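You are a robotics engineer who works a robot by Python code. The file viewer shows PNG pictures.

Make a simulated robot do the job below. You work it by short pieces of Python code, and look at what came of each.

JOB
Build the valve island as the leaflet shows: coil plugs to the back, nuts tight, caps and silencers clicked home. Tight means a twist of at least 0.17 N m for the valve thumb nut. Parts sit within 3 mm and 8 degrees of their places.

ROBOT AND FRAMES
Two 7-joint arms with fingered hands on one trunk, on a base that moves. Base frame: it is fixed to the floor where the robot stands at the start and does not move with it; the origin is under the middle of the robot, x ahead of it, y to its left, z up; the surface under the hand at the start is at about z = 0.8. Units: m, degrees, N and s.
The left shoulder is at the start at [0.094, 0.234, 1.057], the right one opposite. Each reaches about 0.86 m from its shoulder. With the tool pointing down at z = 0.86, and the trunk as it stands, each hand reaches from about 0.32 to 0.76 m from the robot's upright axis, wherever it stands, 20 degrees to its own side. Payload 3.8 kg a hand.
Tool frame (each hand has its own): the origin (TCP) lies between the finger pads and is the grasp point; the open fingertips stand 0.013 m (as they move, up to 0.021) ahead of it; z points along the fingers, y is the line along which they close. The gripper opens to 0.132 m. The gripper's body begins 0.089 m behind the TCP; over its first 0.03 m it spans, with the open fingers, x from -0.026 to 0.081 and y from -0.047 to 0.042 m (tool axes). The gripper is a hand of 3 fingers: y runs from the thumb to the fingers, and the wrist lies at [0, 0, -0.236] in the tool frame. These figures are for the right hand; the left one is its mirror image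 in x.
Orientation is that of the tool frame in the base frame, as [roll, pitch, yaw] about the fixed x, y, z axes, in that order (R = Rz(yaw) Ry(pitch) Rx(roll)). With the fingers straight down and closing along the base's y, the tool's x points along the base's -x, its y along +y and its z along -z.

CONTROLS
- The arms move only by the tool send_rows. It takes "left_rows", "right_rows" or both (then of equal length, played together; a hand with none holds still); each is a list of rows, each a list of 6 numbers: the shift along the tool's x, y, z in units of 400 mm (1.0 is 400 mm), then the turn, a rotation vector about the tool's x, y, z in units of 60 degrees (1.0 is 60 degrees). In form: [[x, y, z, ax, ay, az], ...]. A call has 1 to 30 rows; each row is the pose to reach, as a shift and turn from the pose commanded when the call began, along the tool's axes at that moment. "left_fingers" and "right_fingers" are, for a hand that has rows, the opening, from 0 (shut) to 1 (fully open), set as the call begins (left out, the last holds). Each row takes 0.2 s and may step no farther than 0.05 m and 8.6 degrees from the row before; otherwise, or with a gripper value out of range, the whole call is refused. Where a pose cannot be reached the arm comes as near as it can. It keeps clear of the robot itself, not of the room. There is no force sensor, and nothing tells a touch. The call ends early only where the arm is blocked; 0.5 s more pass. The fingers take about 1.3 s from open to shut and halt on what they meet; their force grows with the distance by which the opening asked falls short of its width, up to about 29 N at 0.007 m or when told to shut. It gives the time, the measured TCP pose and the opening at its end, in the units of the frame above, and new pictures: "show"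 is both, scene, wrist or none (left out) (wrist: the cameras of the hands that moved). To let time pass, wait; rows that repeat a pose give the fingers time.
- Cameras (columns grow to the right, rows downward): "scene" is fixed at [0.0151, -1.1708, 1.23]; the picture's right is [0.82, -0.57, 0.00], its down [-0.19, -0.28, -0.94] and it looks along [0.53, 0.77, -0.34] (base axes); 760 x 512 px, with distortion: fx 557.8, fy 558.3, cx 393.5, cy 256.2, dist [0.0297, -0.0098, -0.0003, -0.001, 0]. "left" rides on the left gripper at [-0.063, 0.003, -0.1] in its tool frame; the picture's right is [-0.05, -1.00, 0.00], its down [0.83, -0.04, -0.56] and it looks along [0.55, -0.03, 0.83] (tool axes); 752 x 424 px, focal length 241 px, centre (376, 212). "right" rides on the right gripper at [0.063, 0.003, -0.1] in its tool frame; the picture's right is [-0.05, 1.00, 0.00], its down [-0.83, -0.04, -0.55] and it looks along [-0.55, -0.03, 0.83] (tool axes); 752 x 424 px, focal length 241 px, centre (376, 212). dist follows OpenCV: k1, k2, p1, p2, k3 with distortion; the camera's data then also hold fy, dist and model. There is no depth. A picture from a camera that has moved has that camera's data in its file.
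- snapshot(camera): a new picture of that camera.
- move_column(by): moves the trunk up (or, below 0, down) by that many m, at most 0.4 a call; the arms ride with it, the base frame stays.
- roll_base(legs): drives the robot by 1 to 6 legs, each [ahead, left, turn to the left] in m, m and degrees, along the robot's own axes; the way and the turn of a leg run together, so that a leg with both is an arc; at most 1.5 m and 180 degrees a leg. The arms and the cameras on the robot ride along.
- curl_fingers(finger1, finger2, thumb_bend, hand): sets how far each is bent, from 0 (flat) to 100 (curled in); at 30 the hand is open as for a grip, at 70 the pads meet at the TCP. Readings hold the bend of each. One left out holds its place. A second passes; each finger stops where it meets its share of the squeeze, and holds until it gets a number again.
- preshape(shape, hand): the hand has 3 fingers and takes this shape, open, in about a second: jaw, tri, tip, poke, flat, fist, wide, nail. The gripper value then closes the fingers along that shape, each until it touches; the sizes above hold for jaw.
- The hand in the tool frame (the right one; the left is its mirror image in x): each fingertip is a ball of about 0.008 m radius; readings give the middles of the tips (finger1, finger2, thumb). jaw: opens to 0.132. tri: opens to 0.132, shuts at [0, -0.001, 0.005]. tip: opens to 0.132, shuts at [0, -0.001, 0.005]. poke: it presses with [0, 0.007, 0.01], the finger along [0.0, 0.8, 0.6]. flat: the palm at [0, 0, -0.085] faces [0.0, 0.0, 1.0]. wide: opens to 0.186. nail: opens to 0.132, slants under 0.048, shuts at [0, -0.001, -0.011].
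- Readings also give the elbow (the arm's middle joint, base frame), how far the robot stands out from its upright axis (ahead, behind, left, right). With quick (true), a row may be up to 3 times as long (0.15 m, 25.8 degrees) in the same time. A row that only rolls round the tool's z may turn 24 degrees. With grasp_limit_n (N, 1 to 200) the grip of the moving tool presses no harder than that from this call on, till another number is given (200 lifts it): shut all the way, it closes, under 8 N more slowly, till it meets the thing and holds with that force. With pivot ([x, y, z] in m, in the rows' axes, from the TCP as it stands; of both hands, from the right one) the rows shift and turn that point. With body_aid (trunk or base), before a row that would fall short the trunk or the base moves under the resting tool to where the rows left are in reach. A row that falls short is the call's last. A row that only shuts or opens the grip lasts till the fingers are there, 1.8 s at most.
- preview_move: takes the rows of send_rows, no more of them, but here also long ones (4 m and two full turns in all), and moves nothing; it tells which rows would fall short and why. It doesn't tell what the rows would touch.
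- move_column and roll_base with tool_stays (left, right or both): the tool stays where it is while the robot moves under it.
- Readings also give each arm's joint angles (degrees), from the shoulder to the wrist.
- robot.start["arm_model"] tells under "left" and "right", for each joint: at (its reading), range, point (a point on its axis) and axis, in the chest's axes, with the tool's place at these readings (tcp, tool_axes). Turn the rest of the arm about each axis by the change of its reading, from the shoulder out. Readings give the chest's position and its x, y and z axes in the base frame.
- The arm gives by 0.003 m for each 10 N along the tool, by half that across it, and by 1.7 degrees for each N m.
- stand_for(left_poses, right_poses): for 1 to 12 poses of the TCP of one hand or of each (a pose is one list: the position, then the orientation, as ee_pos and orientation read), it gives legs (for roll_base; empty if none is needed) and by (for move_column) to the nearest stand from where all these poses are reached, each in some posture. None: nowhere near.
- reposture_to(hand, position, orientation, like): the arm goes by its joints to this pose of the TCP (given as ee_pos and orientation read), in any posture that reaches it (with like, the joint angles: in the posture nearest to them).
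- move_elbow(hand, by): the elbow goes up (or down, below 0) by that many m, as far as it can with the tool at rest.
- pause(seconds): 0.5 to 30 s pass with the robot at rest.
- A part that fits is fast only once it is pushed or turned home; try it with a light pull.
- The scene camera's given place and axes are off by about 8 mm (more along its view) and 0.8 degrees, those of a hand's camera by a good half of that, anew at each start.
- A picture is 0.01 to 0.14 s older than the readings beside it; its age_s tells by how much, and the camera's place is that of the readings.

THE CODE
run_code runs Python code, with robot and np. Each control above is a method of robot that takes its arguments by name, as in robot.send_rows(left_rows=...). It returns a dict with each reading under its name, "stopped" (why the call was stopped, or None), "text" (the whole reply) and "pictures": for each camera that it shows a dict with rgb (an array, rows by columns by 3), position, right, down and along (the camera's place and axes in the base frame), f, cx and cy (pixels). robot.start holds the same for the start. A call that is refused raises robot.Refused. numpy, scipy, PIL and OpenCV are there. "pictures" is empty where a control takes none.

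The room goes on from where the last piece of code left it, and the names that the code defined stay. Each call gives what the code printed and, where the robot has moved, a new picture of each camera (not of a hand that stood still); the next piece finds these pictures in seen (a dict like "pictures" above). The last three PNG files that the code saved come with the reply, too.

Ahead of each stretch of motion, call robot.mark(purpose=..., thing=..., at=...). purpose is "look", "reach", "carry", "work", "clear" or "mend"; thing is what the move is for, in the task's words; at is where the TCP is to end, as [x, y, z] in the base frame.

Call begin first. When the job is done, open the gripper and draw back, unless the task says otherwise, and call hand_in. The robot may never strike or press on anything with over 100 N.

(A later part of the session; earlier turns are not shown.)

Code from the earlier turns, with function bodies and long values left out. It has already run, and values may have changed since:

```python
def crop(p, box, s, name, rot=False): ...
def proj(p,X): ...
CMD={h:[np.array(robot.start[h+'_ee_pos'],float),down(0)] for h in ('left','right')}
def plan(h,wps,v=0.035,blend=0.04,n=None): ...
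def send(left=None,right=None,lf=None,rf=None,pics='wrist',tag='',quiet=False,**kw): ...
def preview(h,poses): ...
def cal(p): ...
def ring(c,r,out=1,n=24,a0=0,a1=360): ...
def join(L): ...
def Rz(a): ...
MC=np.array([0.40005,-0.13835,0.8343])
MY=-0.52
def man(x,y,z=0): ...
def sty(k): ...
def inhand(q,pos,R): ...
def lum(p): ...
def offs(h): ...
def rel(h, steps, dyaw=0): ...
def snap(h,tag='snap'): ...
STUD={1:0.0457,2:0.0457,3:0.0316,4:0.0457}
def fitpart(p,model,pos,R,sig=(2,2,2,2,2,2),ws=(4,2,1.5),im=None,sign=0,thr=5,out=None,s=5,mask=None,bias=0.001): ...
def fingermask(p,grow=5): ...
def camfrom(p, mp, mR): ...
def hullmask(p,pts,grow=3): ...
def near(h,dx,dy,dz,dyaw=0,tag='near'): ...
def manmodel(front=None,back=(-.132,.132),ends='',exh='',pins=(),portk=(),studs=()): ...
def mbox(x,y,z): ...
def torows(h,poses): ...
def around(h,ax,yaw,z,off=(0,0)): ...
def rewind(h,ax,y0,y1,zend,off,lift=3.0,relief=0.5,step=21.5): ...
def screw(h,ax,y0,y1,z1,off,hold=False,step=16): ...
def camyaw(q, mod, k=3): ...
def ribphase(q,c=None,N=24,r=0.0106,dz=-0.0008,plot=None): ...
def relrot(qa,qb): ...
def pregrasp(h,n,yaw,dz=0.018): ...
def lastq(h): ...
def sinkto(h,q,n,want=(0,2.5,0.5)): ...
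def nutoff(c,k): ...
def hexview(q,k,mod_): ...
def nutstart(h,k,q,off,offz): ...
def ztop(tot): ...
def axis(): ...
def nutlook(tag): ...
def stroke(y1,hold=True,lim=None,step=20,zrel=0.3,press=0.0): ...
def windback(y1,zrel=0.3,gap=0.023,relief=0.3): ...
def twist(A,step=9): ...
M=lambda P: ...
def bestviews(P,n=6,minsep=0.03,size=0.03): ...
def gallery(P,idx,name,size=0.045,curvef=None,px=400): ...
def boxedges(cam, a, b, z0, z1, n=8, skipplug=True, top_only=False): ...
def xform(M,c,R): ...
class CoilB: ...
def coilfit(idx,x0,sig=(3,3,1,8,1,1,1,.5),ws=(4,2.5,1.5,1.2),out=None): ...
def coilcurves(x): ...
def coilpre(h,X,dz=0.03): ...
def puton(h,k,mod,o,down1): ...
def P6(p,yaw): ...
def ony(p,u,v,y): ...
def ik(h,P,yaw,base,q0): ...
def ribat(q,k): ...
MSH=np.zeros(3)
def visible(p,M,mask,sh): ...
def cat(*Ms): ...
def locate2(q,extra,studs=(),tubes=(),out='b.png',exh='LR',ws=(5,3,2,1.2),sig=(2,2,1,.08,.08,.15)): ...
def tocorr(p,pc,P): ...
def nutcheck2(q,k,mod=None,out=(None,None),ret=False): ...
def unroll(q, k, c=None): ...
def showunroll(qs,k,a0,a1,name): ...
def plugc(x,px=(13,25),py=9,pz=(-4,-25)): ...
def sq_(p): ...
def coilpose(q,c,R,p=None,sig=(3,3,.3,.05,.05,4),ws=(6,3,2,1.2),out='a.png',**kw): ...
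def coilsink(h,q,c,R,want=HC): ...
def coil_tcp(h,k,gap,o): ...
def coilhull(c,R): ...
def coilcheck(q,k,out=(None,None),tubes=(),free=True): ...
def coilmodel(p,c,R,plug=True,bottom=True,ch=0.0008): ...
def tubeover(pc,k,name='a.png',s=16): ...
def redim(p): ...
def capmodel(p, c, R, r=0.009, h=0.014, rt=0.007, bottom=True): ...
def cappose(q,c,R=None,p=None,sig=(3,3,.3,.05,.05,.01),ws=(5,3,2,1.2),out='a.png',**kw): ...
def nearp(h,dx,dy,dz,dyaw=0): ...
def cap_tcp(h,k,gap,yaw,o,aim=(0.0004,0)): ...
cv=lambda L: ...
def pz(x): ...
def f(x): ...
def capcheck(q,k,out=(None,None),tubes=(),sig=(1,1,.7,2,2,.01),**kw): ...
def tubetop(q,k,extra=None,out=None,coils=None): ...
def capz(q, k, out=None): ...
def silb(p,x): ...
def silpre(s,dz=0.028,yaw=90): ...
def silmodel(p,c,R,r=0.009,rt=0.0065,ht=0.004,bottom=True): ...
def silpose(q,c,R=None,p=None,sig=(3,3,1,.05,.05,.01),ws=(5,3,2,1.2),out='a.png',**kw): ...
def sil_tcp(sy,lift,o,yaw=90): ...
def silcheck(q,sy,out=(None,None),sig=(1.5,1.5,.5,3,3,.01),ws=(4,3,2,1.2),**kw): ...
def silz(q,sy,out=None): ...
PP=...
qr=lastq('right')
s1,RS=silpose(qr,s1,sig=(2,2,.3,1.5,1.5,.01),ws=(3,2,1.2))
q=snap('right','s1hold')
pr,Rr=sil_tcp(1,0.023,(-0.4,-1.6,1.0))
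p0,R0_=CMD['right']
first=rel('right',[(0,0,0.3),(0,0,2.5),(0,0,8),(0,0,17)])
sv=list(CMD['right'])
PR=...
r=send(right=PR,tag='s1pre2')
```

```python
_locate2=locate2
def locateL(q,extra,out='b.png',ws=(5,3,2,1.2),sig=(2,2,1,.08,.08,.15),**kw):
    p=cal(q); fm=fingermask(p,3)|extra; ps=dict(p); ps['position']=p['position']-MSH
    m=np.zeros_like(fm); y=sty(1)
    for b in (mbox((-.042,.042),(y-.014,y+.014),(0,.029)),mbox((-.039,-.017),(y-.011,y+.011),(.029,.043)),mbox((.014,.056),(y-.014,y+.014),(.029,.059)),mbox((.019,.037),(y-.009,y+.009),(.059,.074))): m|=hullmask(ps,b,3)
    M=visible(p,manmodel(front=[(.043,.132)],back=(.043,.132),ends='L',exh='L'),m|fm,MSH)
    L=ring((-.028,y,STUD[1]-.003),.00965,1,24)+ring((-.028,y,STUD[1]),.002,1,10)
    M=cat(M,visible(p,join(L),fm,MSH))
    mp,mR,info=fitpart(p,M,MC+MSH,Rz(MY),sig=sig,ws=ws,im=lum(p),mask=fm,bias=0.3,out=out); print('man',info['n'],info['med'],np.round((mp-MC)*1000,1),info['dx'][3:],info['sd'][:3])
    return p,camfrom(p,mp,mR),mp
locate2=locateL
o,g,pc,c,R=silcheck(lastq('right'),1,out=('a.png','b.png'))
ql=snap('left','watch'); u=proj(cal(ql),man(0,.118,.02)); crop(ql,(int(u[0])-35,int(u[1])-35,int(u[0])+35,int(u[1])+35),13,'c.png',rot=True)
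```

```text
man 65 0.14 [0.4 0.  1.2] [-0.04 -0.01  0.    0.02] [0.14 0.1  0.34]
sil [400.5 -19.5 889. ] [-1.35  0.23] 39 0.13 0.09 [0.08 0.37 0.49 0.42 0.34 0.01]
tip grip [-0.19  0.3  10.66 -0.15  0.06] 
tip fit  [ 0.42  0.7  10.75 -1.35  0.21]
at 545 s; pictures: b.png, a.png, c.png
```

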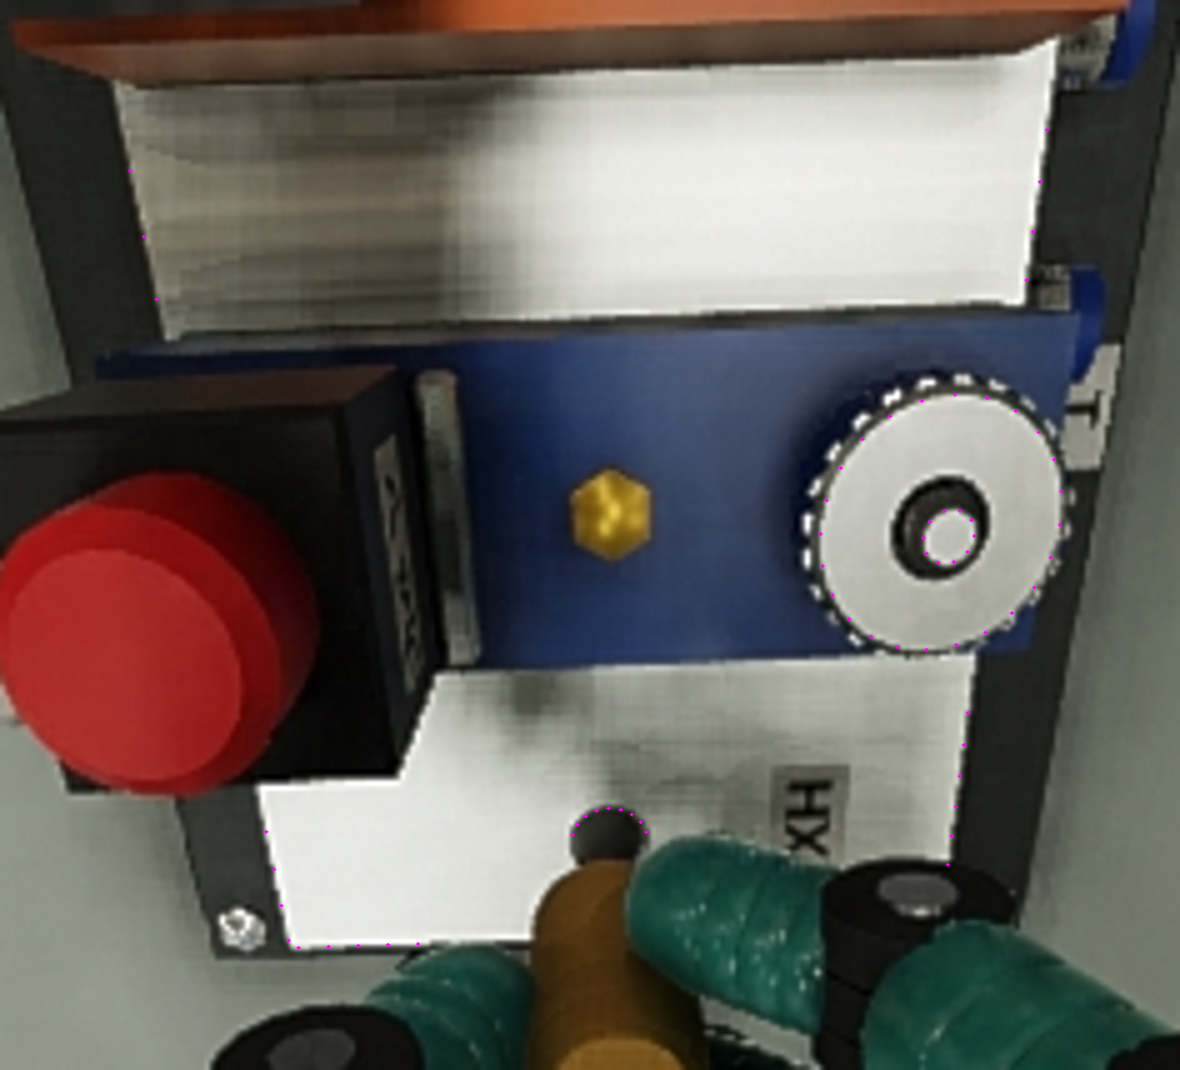

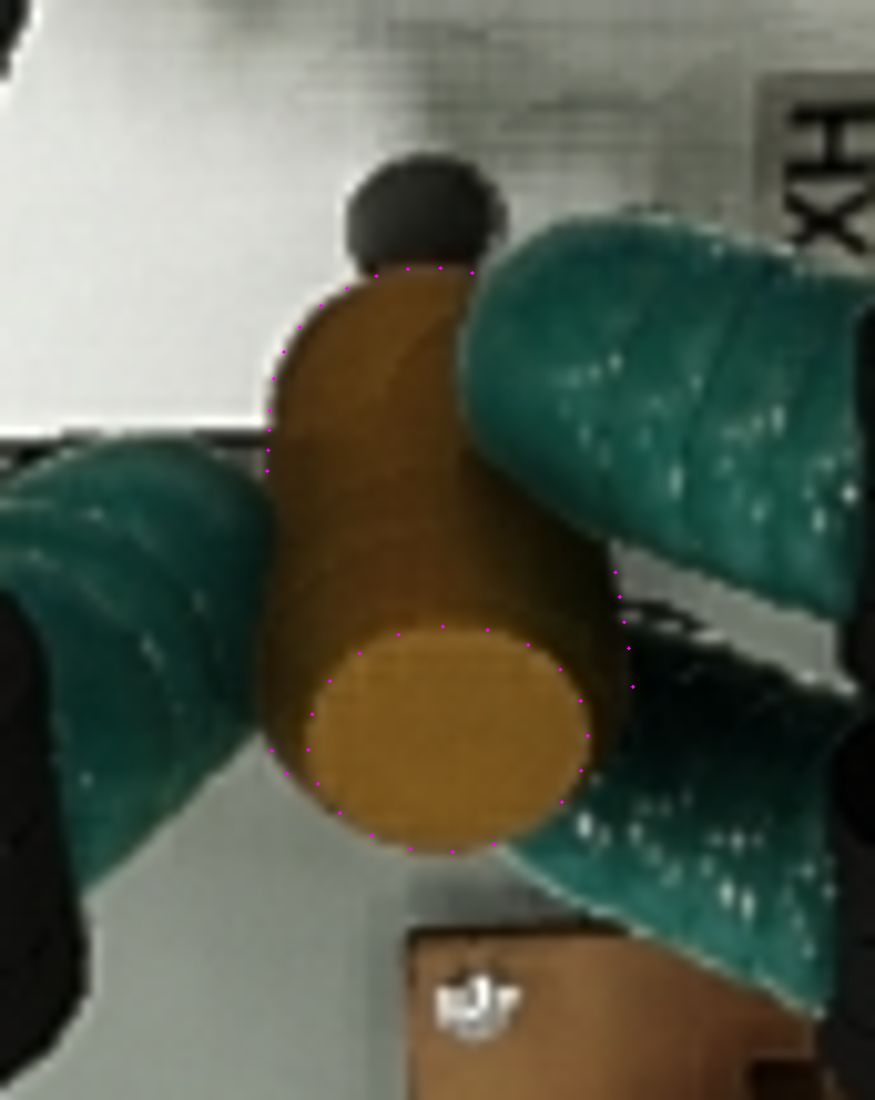

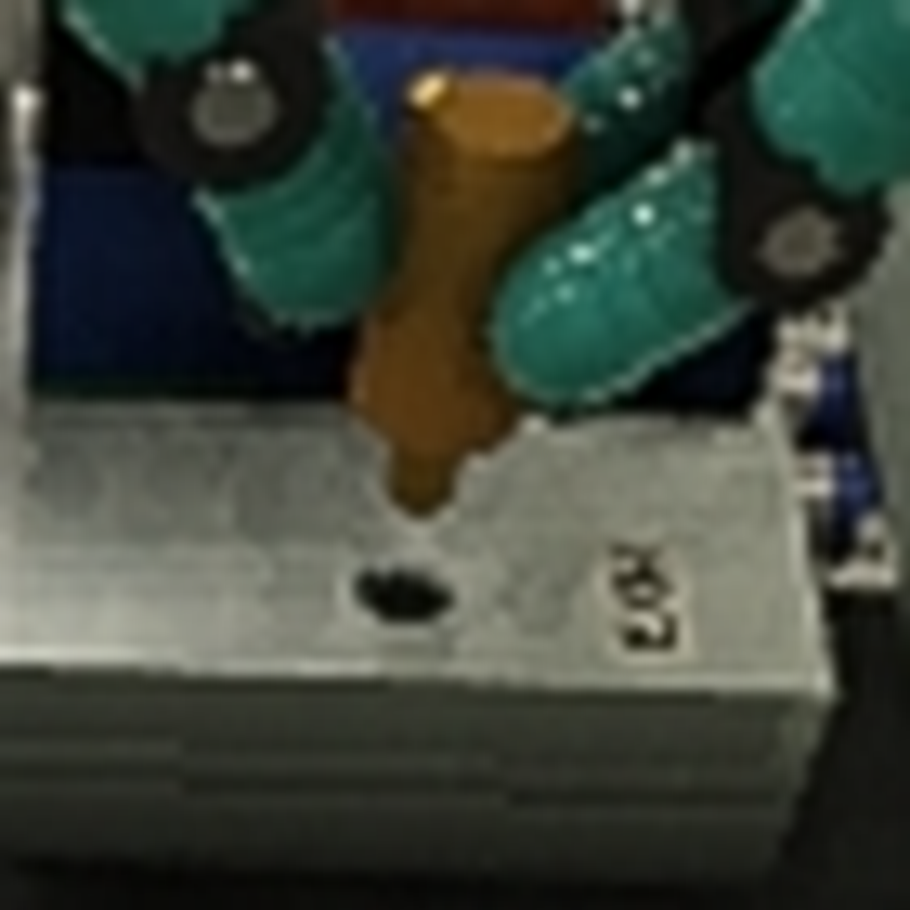

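```python
r=near('right',-0.2,-0.35,8.7,tag='s1near')
o,g,pc,c,R=silcheck(lastq('right'),1,out=('a.png',None))
def watch(name='c.png'):
    ql=snap('left','watch'); u=proj(cal(ql),man(0,.118,.02)); crop(ql,(int(u[0])-35,int(u[1])-35,int(u[0])+35,int(u[1])+35),13,name,rot=True)
watch()
```

```text
right pos [ 0.4031 -0.0218  0.871 ] ori [179.9, -0.1, -89.8] err mm [-0.1 -3.   0.3] deg [-0.1  0.1  0.2] gap 0.0099 J [133.6, 4.8, -76.1, 73.6, 99.9, -89.0, -82.6]
t 546.4 stopped None chest [0.0896, -0.2459, 1.0465]
(array([ 0.6454, -2.656 ,  0.6823]), array([-0.0202,  0.0571,  0.1705]))
man 51 0.1 [ 0.8 -0.8  0.4] [-0.   -0.01 -0.07  0.04] [0.15 0.1  0.3 ]
sil [400.4 -20.4 880.1] [-0.4   3.41] 43 0.23 0.18 [0.09 0.41 0.55 0.52 0.41 0.01]
tip grip [-0.36 -0.57  1.68 -0.12  0.1 ] 
tip fit  [-0.35 -2.67  1.91 -0.43  3.4 ]
at 546 s; pictures: scene, right, a.png, c.png
```

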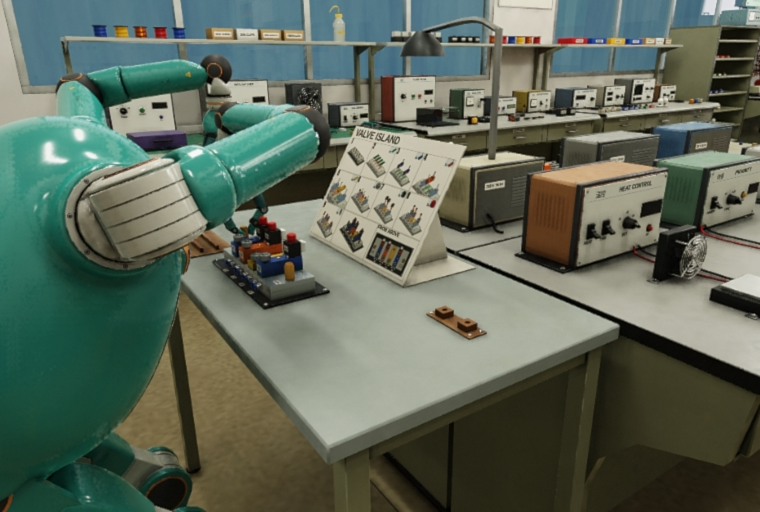

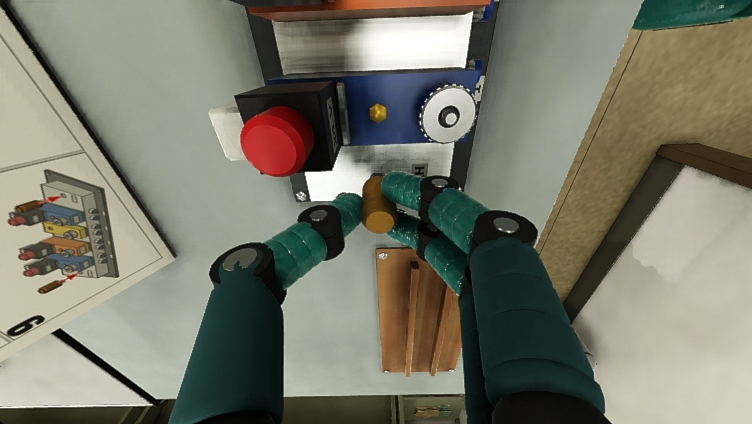

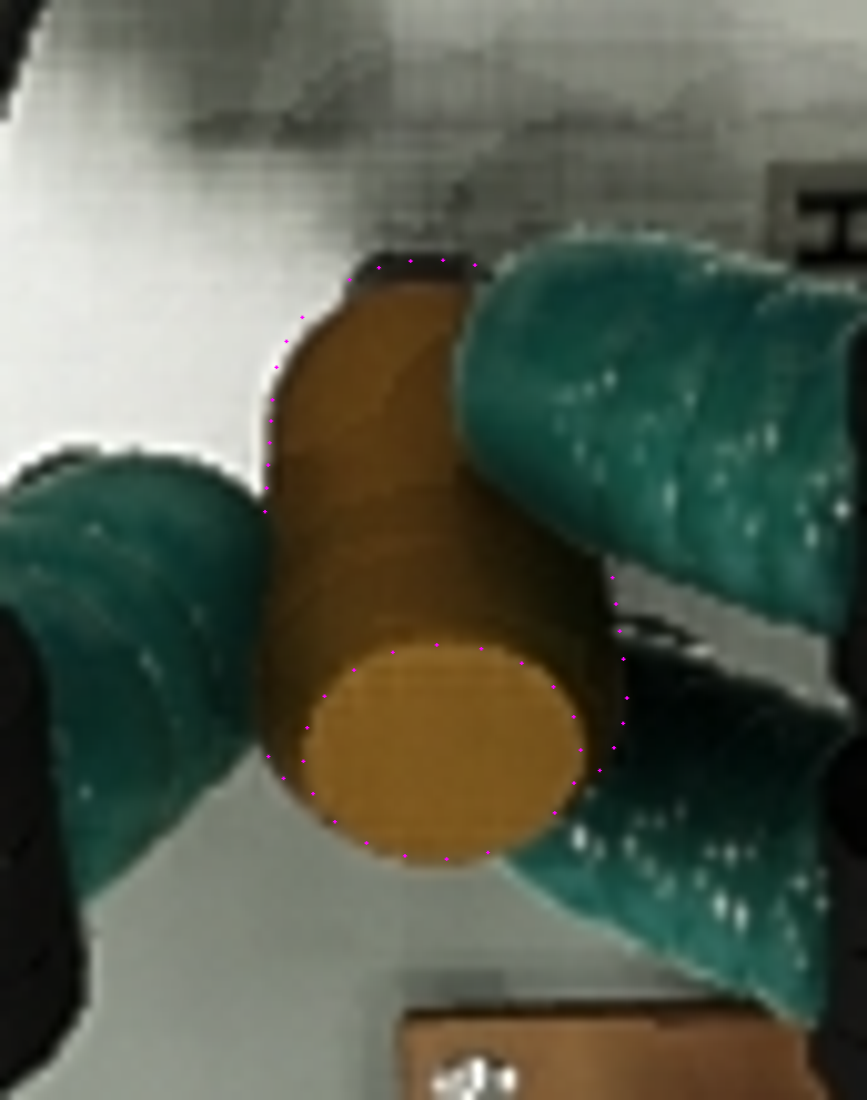

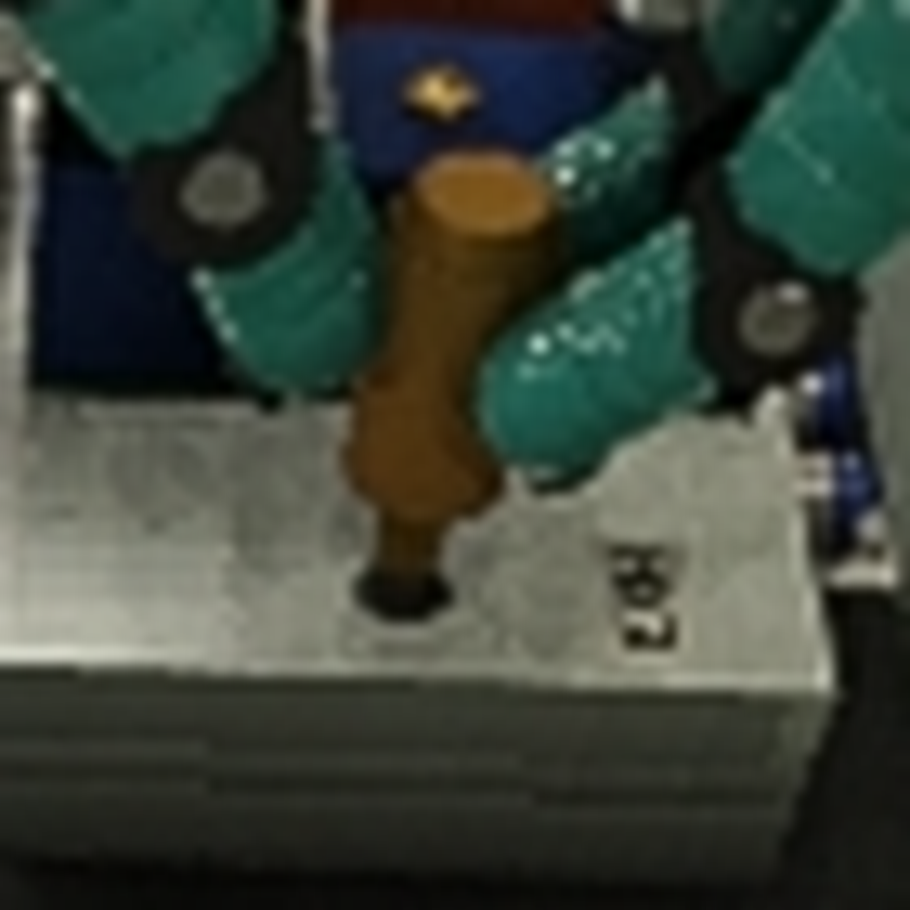

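```python
r=send(right=rel('right',[(0,0.2,-0.8),(0,0.2,-2.3),(0,0.2,-4.2),(0,0.2,-6.3)]),tag='s1in'); print(offs('right'),r['right_fingertips'])
o,g,pc,c,R=silcheck(lastq('right'),1,out=('a.png',None),ws=(2,1.5,1.2)); watch()
```

```text
right pos [ 0.4028 -0.0197  0.8642] ori [179.9, -0.1, -89.8] err mm [-0.4 -1.1 -0.2] deg [-0.1  0.1  0.2] gap 0.0098 J [133.0, 4.5, -76.5, 73.6, 99.4, -88.6, -82.6]
t 547.7 stopped None chest [0.0896, -0.2459, 1.0465]
(array([ 0.3876, -1.5916,  0.2736]), array([-0.052 ,  0.0729,  0.2085])) [[0.0126, 0.0112, 0.005], [-0.0126, 0.0118, 0.0046], [-0.0005, -0.014, 0.0027]]
man 50 0.1 [ 0.3 -0.1  0.6] [-0.01  0.   -0.03  0.1 ] [0.14 0.1  0.28]
sil [400.9 -19.9 873.4] [-0.62  0.12] 43 0.13 0.12 [0.08 0.37 0.5  0.41 0.34 0.01]
tip grip [ 0.05 -0.11 -4.95 -0.07  0.1 ] 
tip fit  [ 0.26  0.33 -4.86 -0.62  0.12]
at 548 s; pictures: scene, right, a.png, c.png
```

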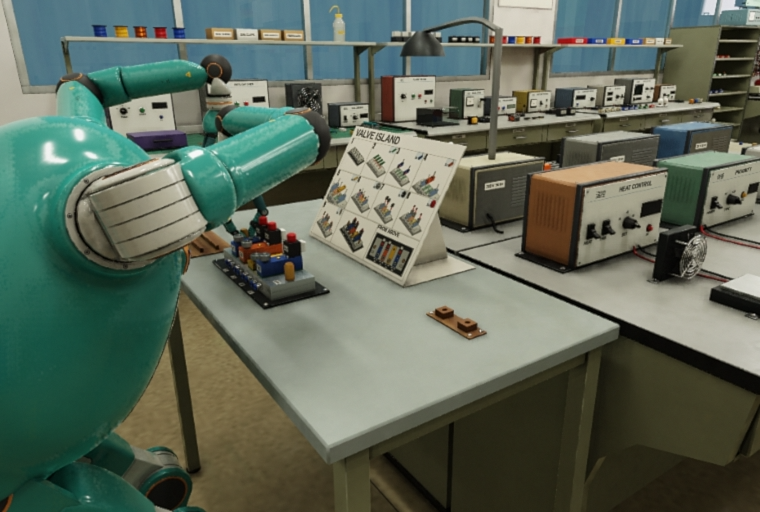

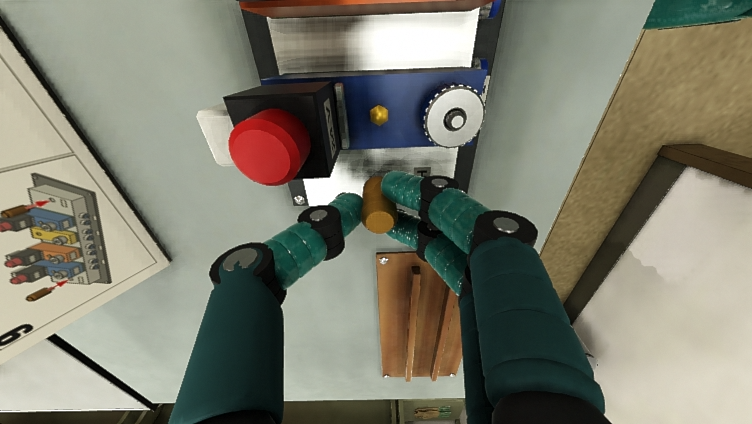

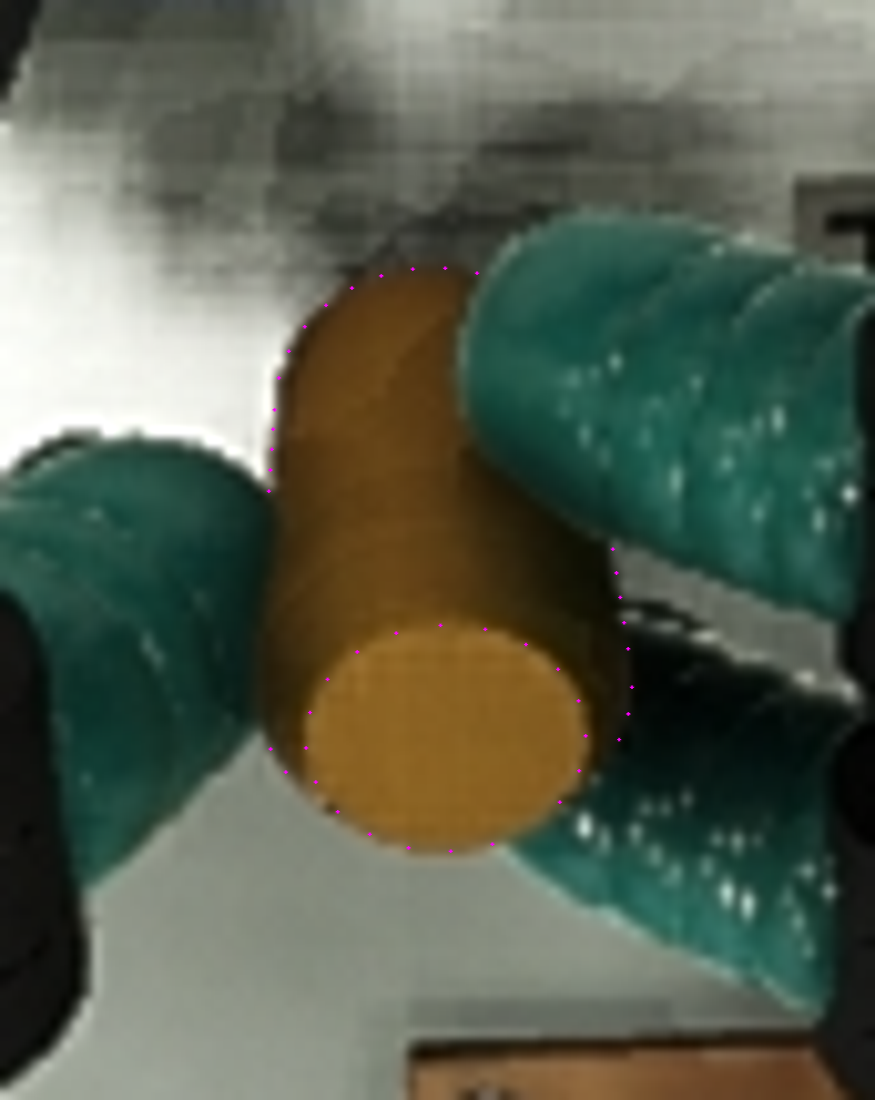

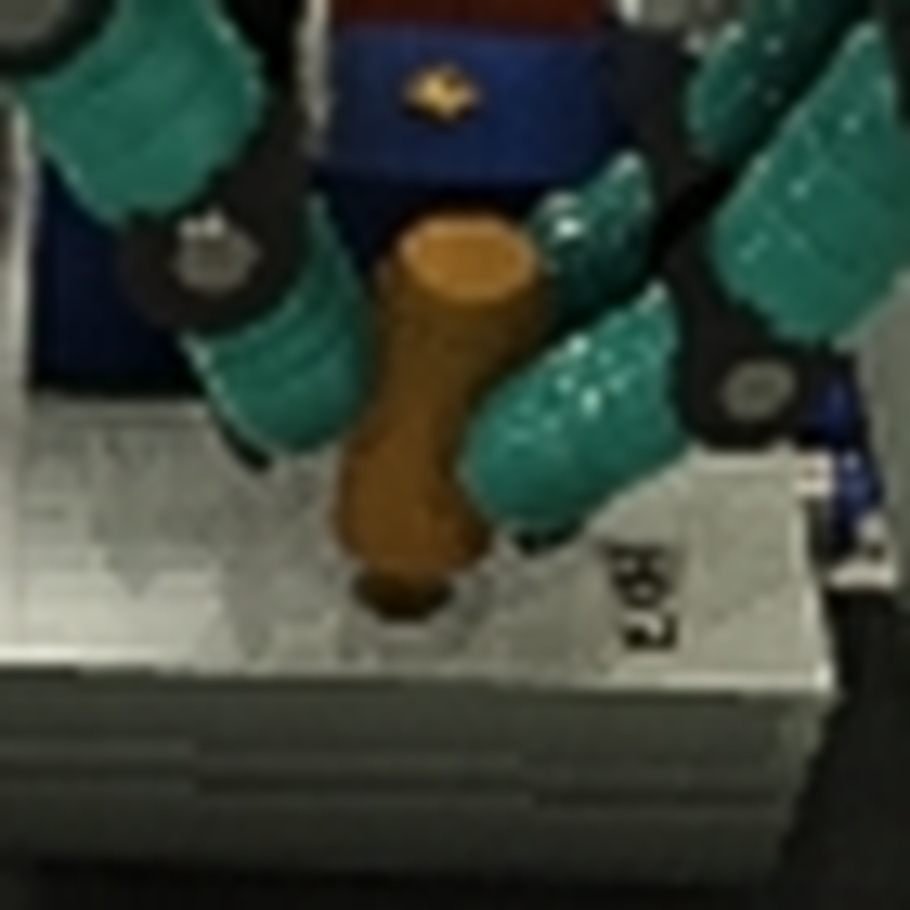

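```python
robot.mark(purpose='work',thing='press the silencer home in the left EXH hole',at=[0.403,-0.020,0.857])
r=send(right=rel('right',[(-0.15,-0.15,-z) for z in (2,4.5,7,9.3,11.2,12.6,12.6)]),rf=0.0,grasp_limit_n=14,tag='s1press'); print(offs('right'),r['right_fingertips'])
o,g,pc,c,R=silcheck(lastq('right'),1,out=(None,None),sig=(1.5,1.5,1.5,3,3,.01),ws=(2,1.5,1.2)); silz(lastq('right'),1,'a.png'); watch()
```

```text
right pos [ 0.4038 -0.0195  0.8559] ori [179.9, 0.0, -89.8] err mm [ 0.8 -0.7  4.1] deg [-0.   0.1  0.2] gap 0.009 J [132.1, 4.2, -77.0, 73.7, 98.5, -87.9, -82.5]
t 549.1 stopped None chest [0.0893, -0.2462, 1.0466]
(array([ 1.1715, -1.046 ,  4.3614]), array([0.0771, 0.0251, 0.2108])) [[0.0126, 0.0112, 0.005], [-0.0115, 0.0105, 0.0043], [0.0003, -0.0131, 0.0034]]
man 49 0.12 [0.4 0.1 1.4] [-0.01 -0.02 -0.11 -0.03] [0.17 0.12 0.25]
sil [400.9 -19.6 864.9] [-0.11  0.03] 39 0.14 0.1 [0.08 0.85 1.16 0.54 0.35 0.01]
tip grip [  0.02   0.52 -14.15  -0.13  -0.04] 
tip fit  [ -0.2    0.73 -13.39  -0.11   0.03]
man 49 0.12 [0.4 0.1 1.4] [-0.01 -0.02 -0.11 -0.03] [0.17 0.12 0.25]
sil [400.9 -20.4 866. ] [-0.   -0.01] 39 0.15 -0.05 [0.06 0.03 0.13 0.05 0.05 0.01]
shoulder above manifold -0.31
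at 549 s; pictures: scene, right, a.png, c.png
```

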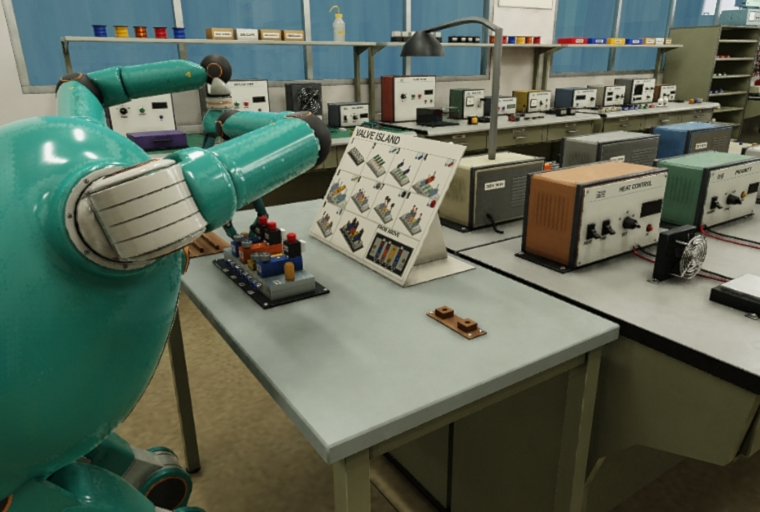

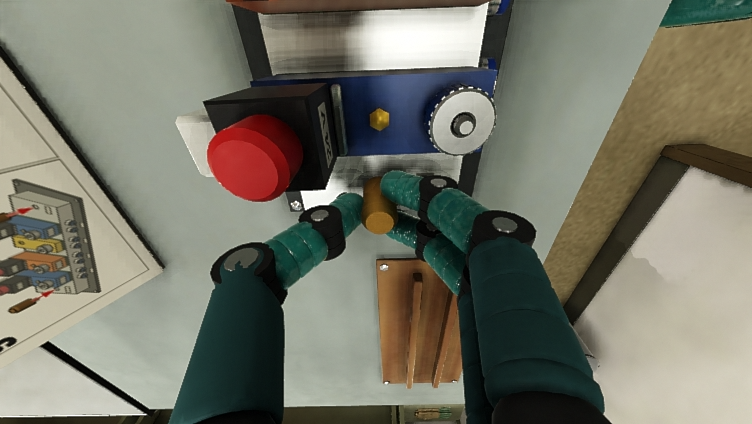

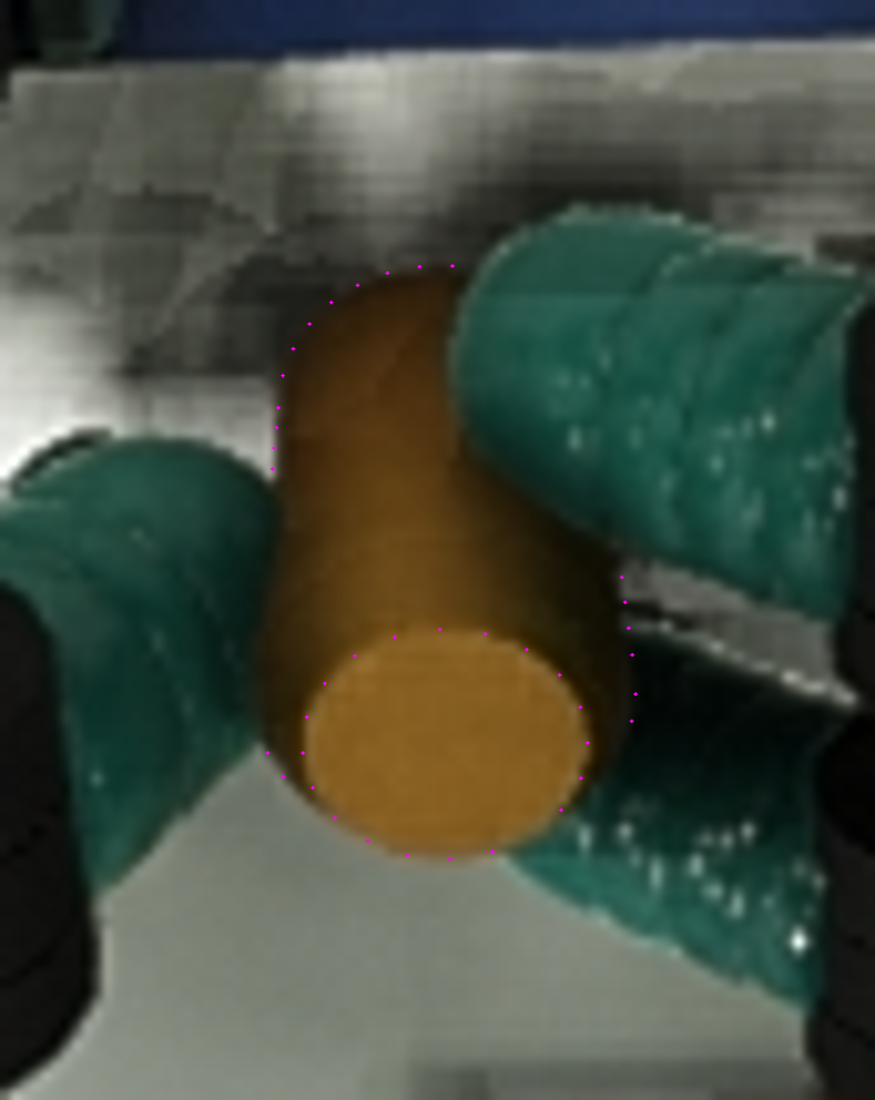

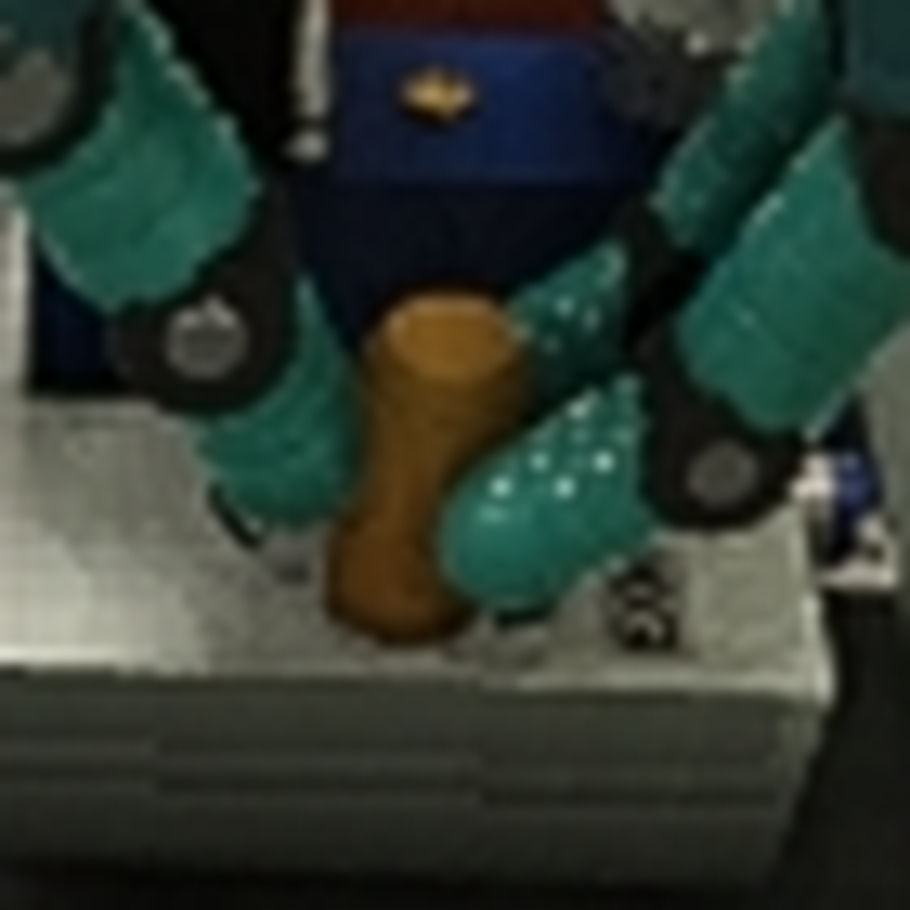

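```python
robot.mark(purpose='work',thing='light pull on the silencer in the left EXH hole',at=[0.403,-0.020,0.859])
r=send(right=rel('right',[(0,0,2.8),(0,0,5.2),(0,0,6.9),(0,0,7.9),(0,0,8.4)]),rf=0.0,grasp_limit_n=4,tag='s1pull'); print(offs('right'),r['right_fingertips'])
o,g,pc,c,R=silcheck(lastq('right'),1,out=(None,None),sig=(1.5,1.5,1.5,3,3,.01),ws=(2,1.5,1.2)); silz(lastq('right'),1,'a.png'); watch()
```

```text
right pos [ 0.4038 -0.02    0.8612] ori [179.9, -0.1, -89.8] err mm [ 0.8 -1.2  1. ] deg [-0.1  0.1  0.2] gap 0.0081 J [132.4, 4.3, -76.6, 73.6, 98.8, -88.5, -82.5]
t 550.5 stopped None chest [0.0897, -0.2458, 1.0465]
(array([ 1.2351, -1.5388,  0.5681]), array([-0.0794,  0.0763,  0.1768])) [[0.0123, 0.0123, 0.006], [-0.0126, 0.0113, 0.0047], [0.0001, -0.0152, 0.0038]]
man 48 0.11 [ 0.4 -0.3  1.2] [ 0.02 -0.01 -0.08  0.08] [0.15 0.1  0.26]
sil [401.1 -20.6 866.3] [0.28 0.11] 43 0.11 -0.07 [0.08 1.   1.44 0.55 0.32 0.01]
tip grip [ 0.04  0.15 -9.55 -0.03  0.21] 
tip fit  [ -0.21  -0.3  -12.03   0.28   0.11]
man 48 0.11 [ 0.4 -0.3  1.2] [ 0.02 -0.01 -0.08  0.08] [0.15 0.1  0.26]
sil [401.1 -20.4 865.8] [ 0.01 -0.  ] 45 0.16 -0.02 [0.06 0.03 0.14 0.05 0.05 0.01]
shoulder above manifold -0.55
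at 551 s; pictures: scene, right, a.png, c.png
```

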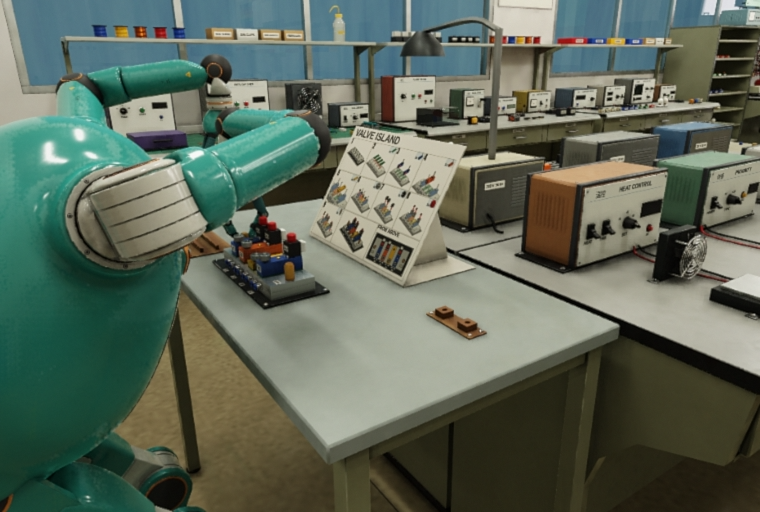

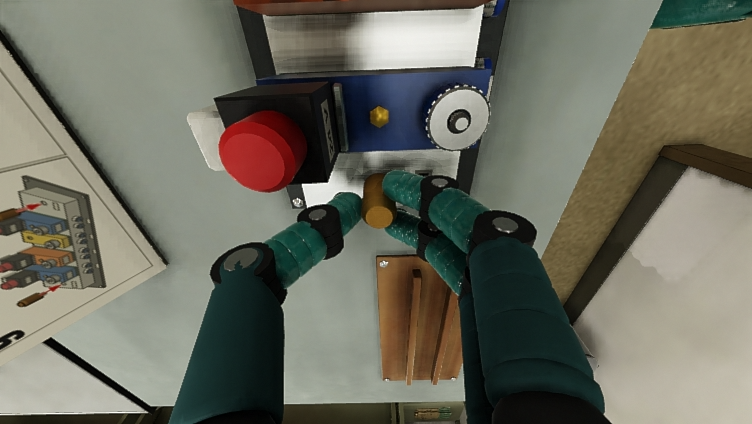

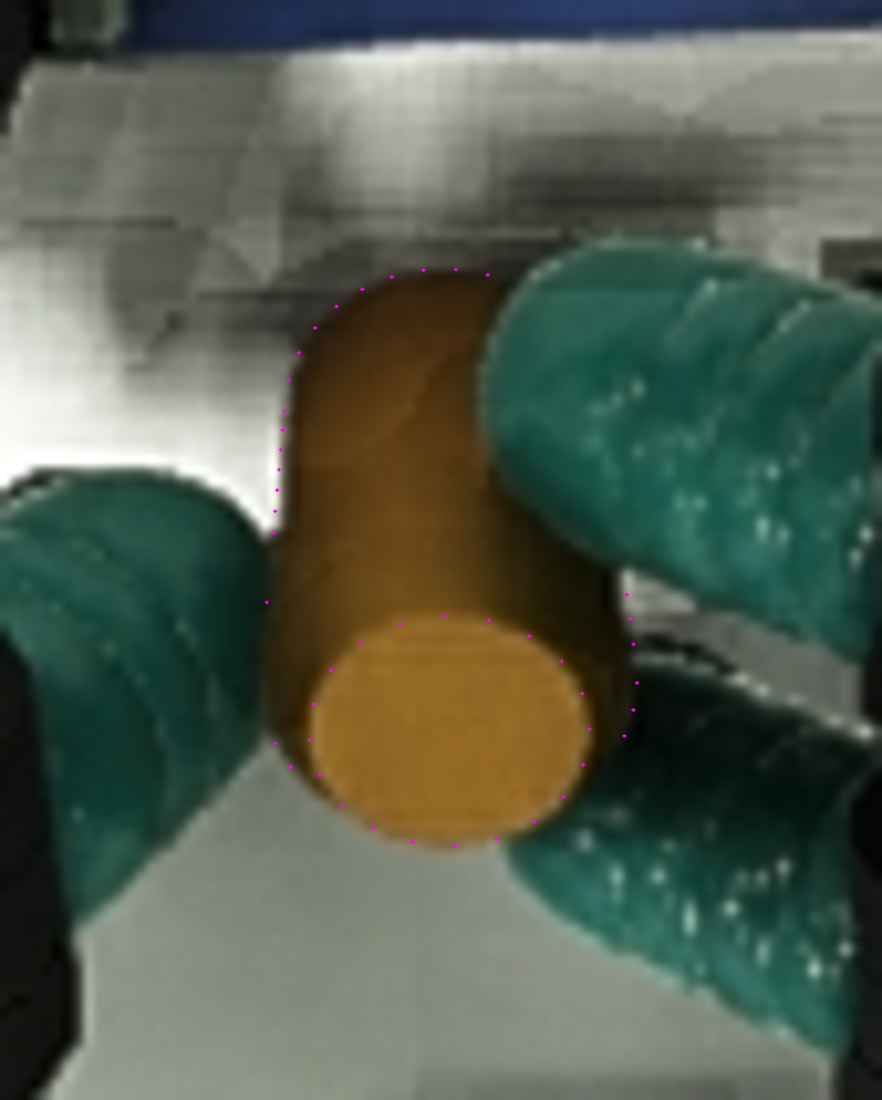

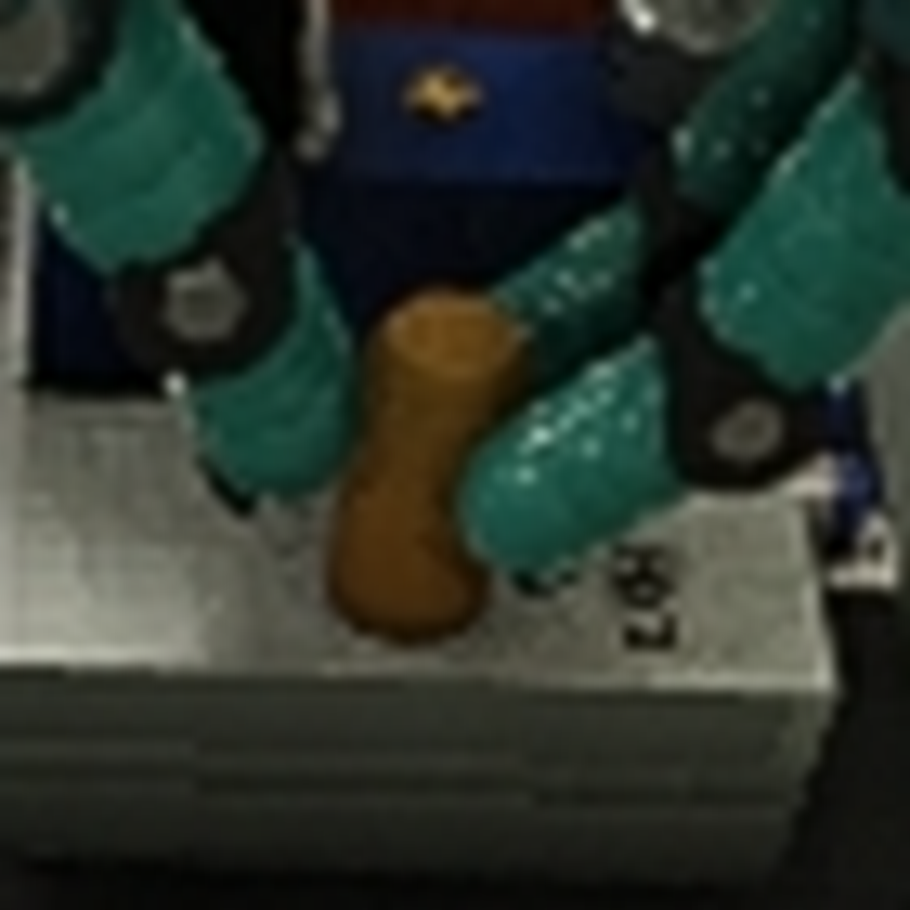

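```python
robot.mark(purpose='clear',thing='finished valve island',at=[0.41,-0.27,0.99])
r=send(right=[tuple(CMD['right'])],rf=0.035,pics=None,quiet=True)
p0,R0_=CMD['right']
PR=plan('right',[(p0+[0,0.002,0.105],R0_),(np.array([0.41,-0.27,0.99]),R0_)],v=0.034,blend=0.025)
r=send(right=PR,tag='final')
locate2=_locate2
qr=lastq('right'); ql=snap('left','final'); sc=robot.snapshot(camera='scene')['pictures']['scene']
crop(sc,(200,200,340,315),8,'a.png')
u=proj(cal(qr),man(0,0,.03)); print(u); crop(qr,(290,90,470,330),5,'b.png',rot=True)
crop(ql,(275,245,395,415),7,'c.png',rot=True)
```

```text
right pos [ 0.4081 -0.273   0.99  ] ori [179.9, -0.1, -89.8] err mm [-1.9 -3.   0. ] deg [-0.1  0.1  0.2] gap 0.0346 J [129.4, 49.2, -60.8, 115.4, 113.5, -101.4, -80.4]
t 555.2 stopped None chest [0.0882, -0.2452, 1.0504]
[388.2199 244.4463]
at 555 s; pictures: scene, right, a.png, b.png, c.png
```

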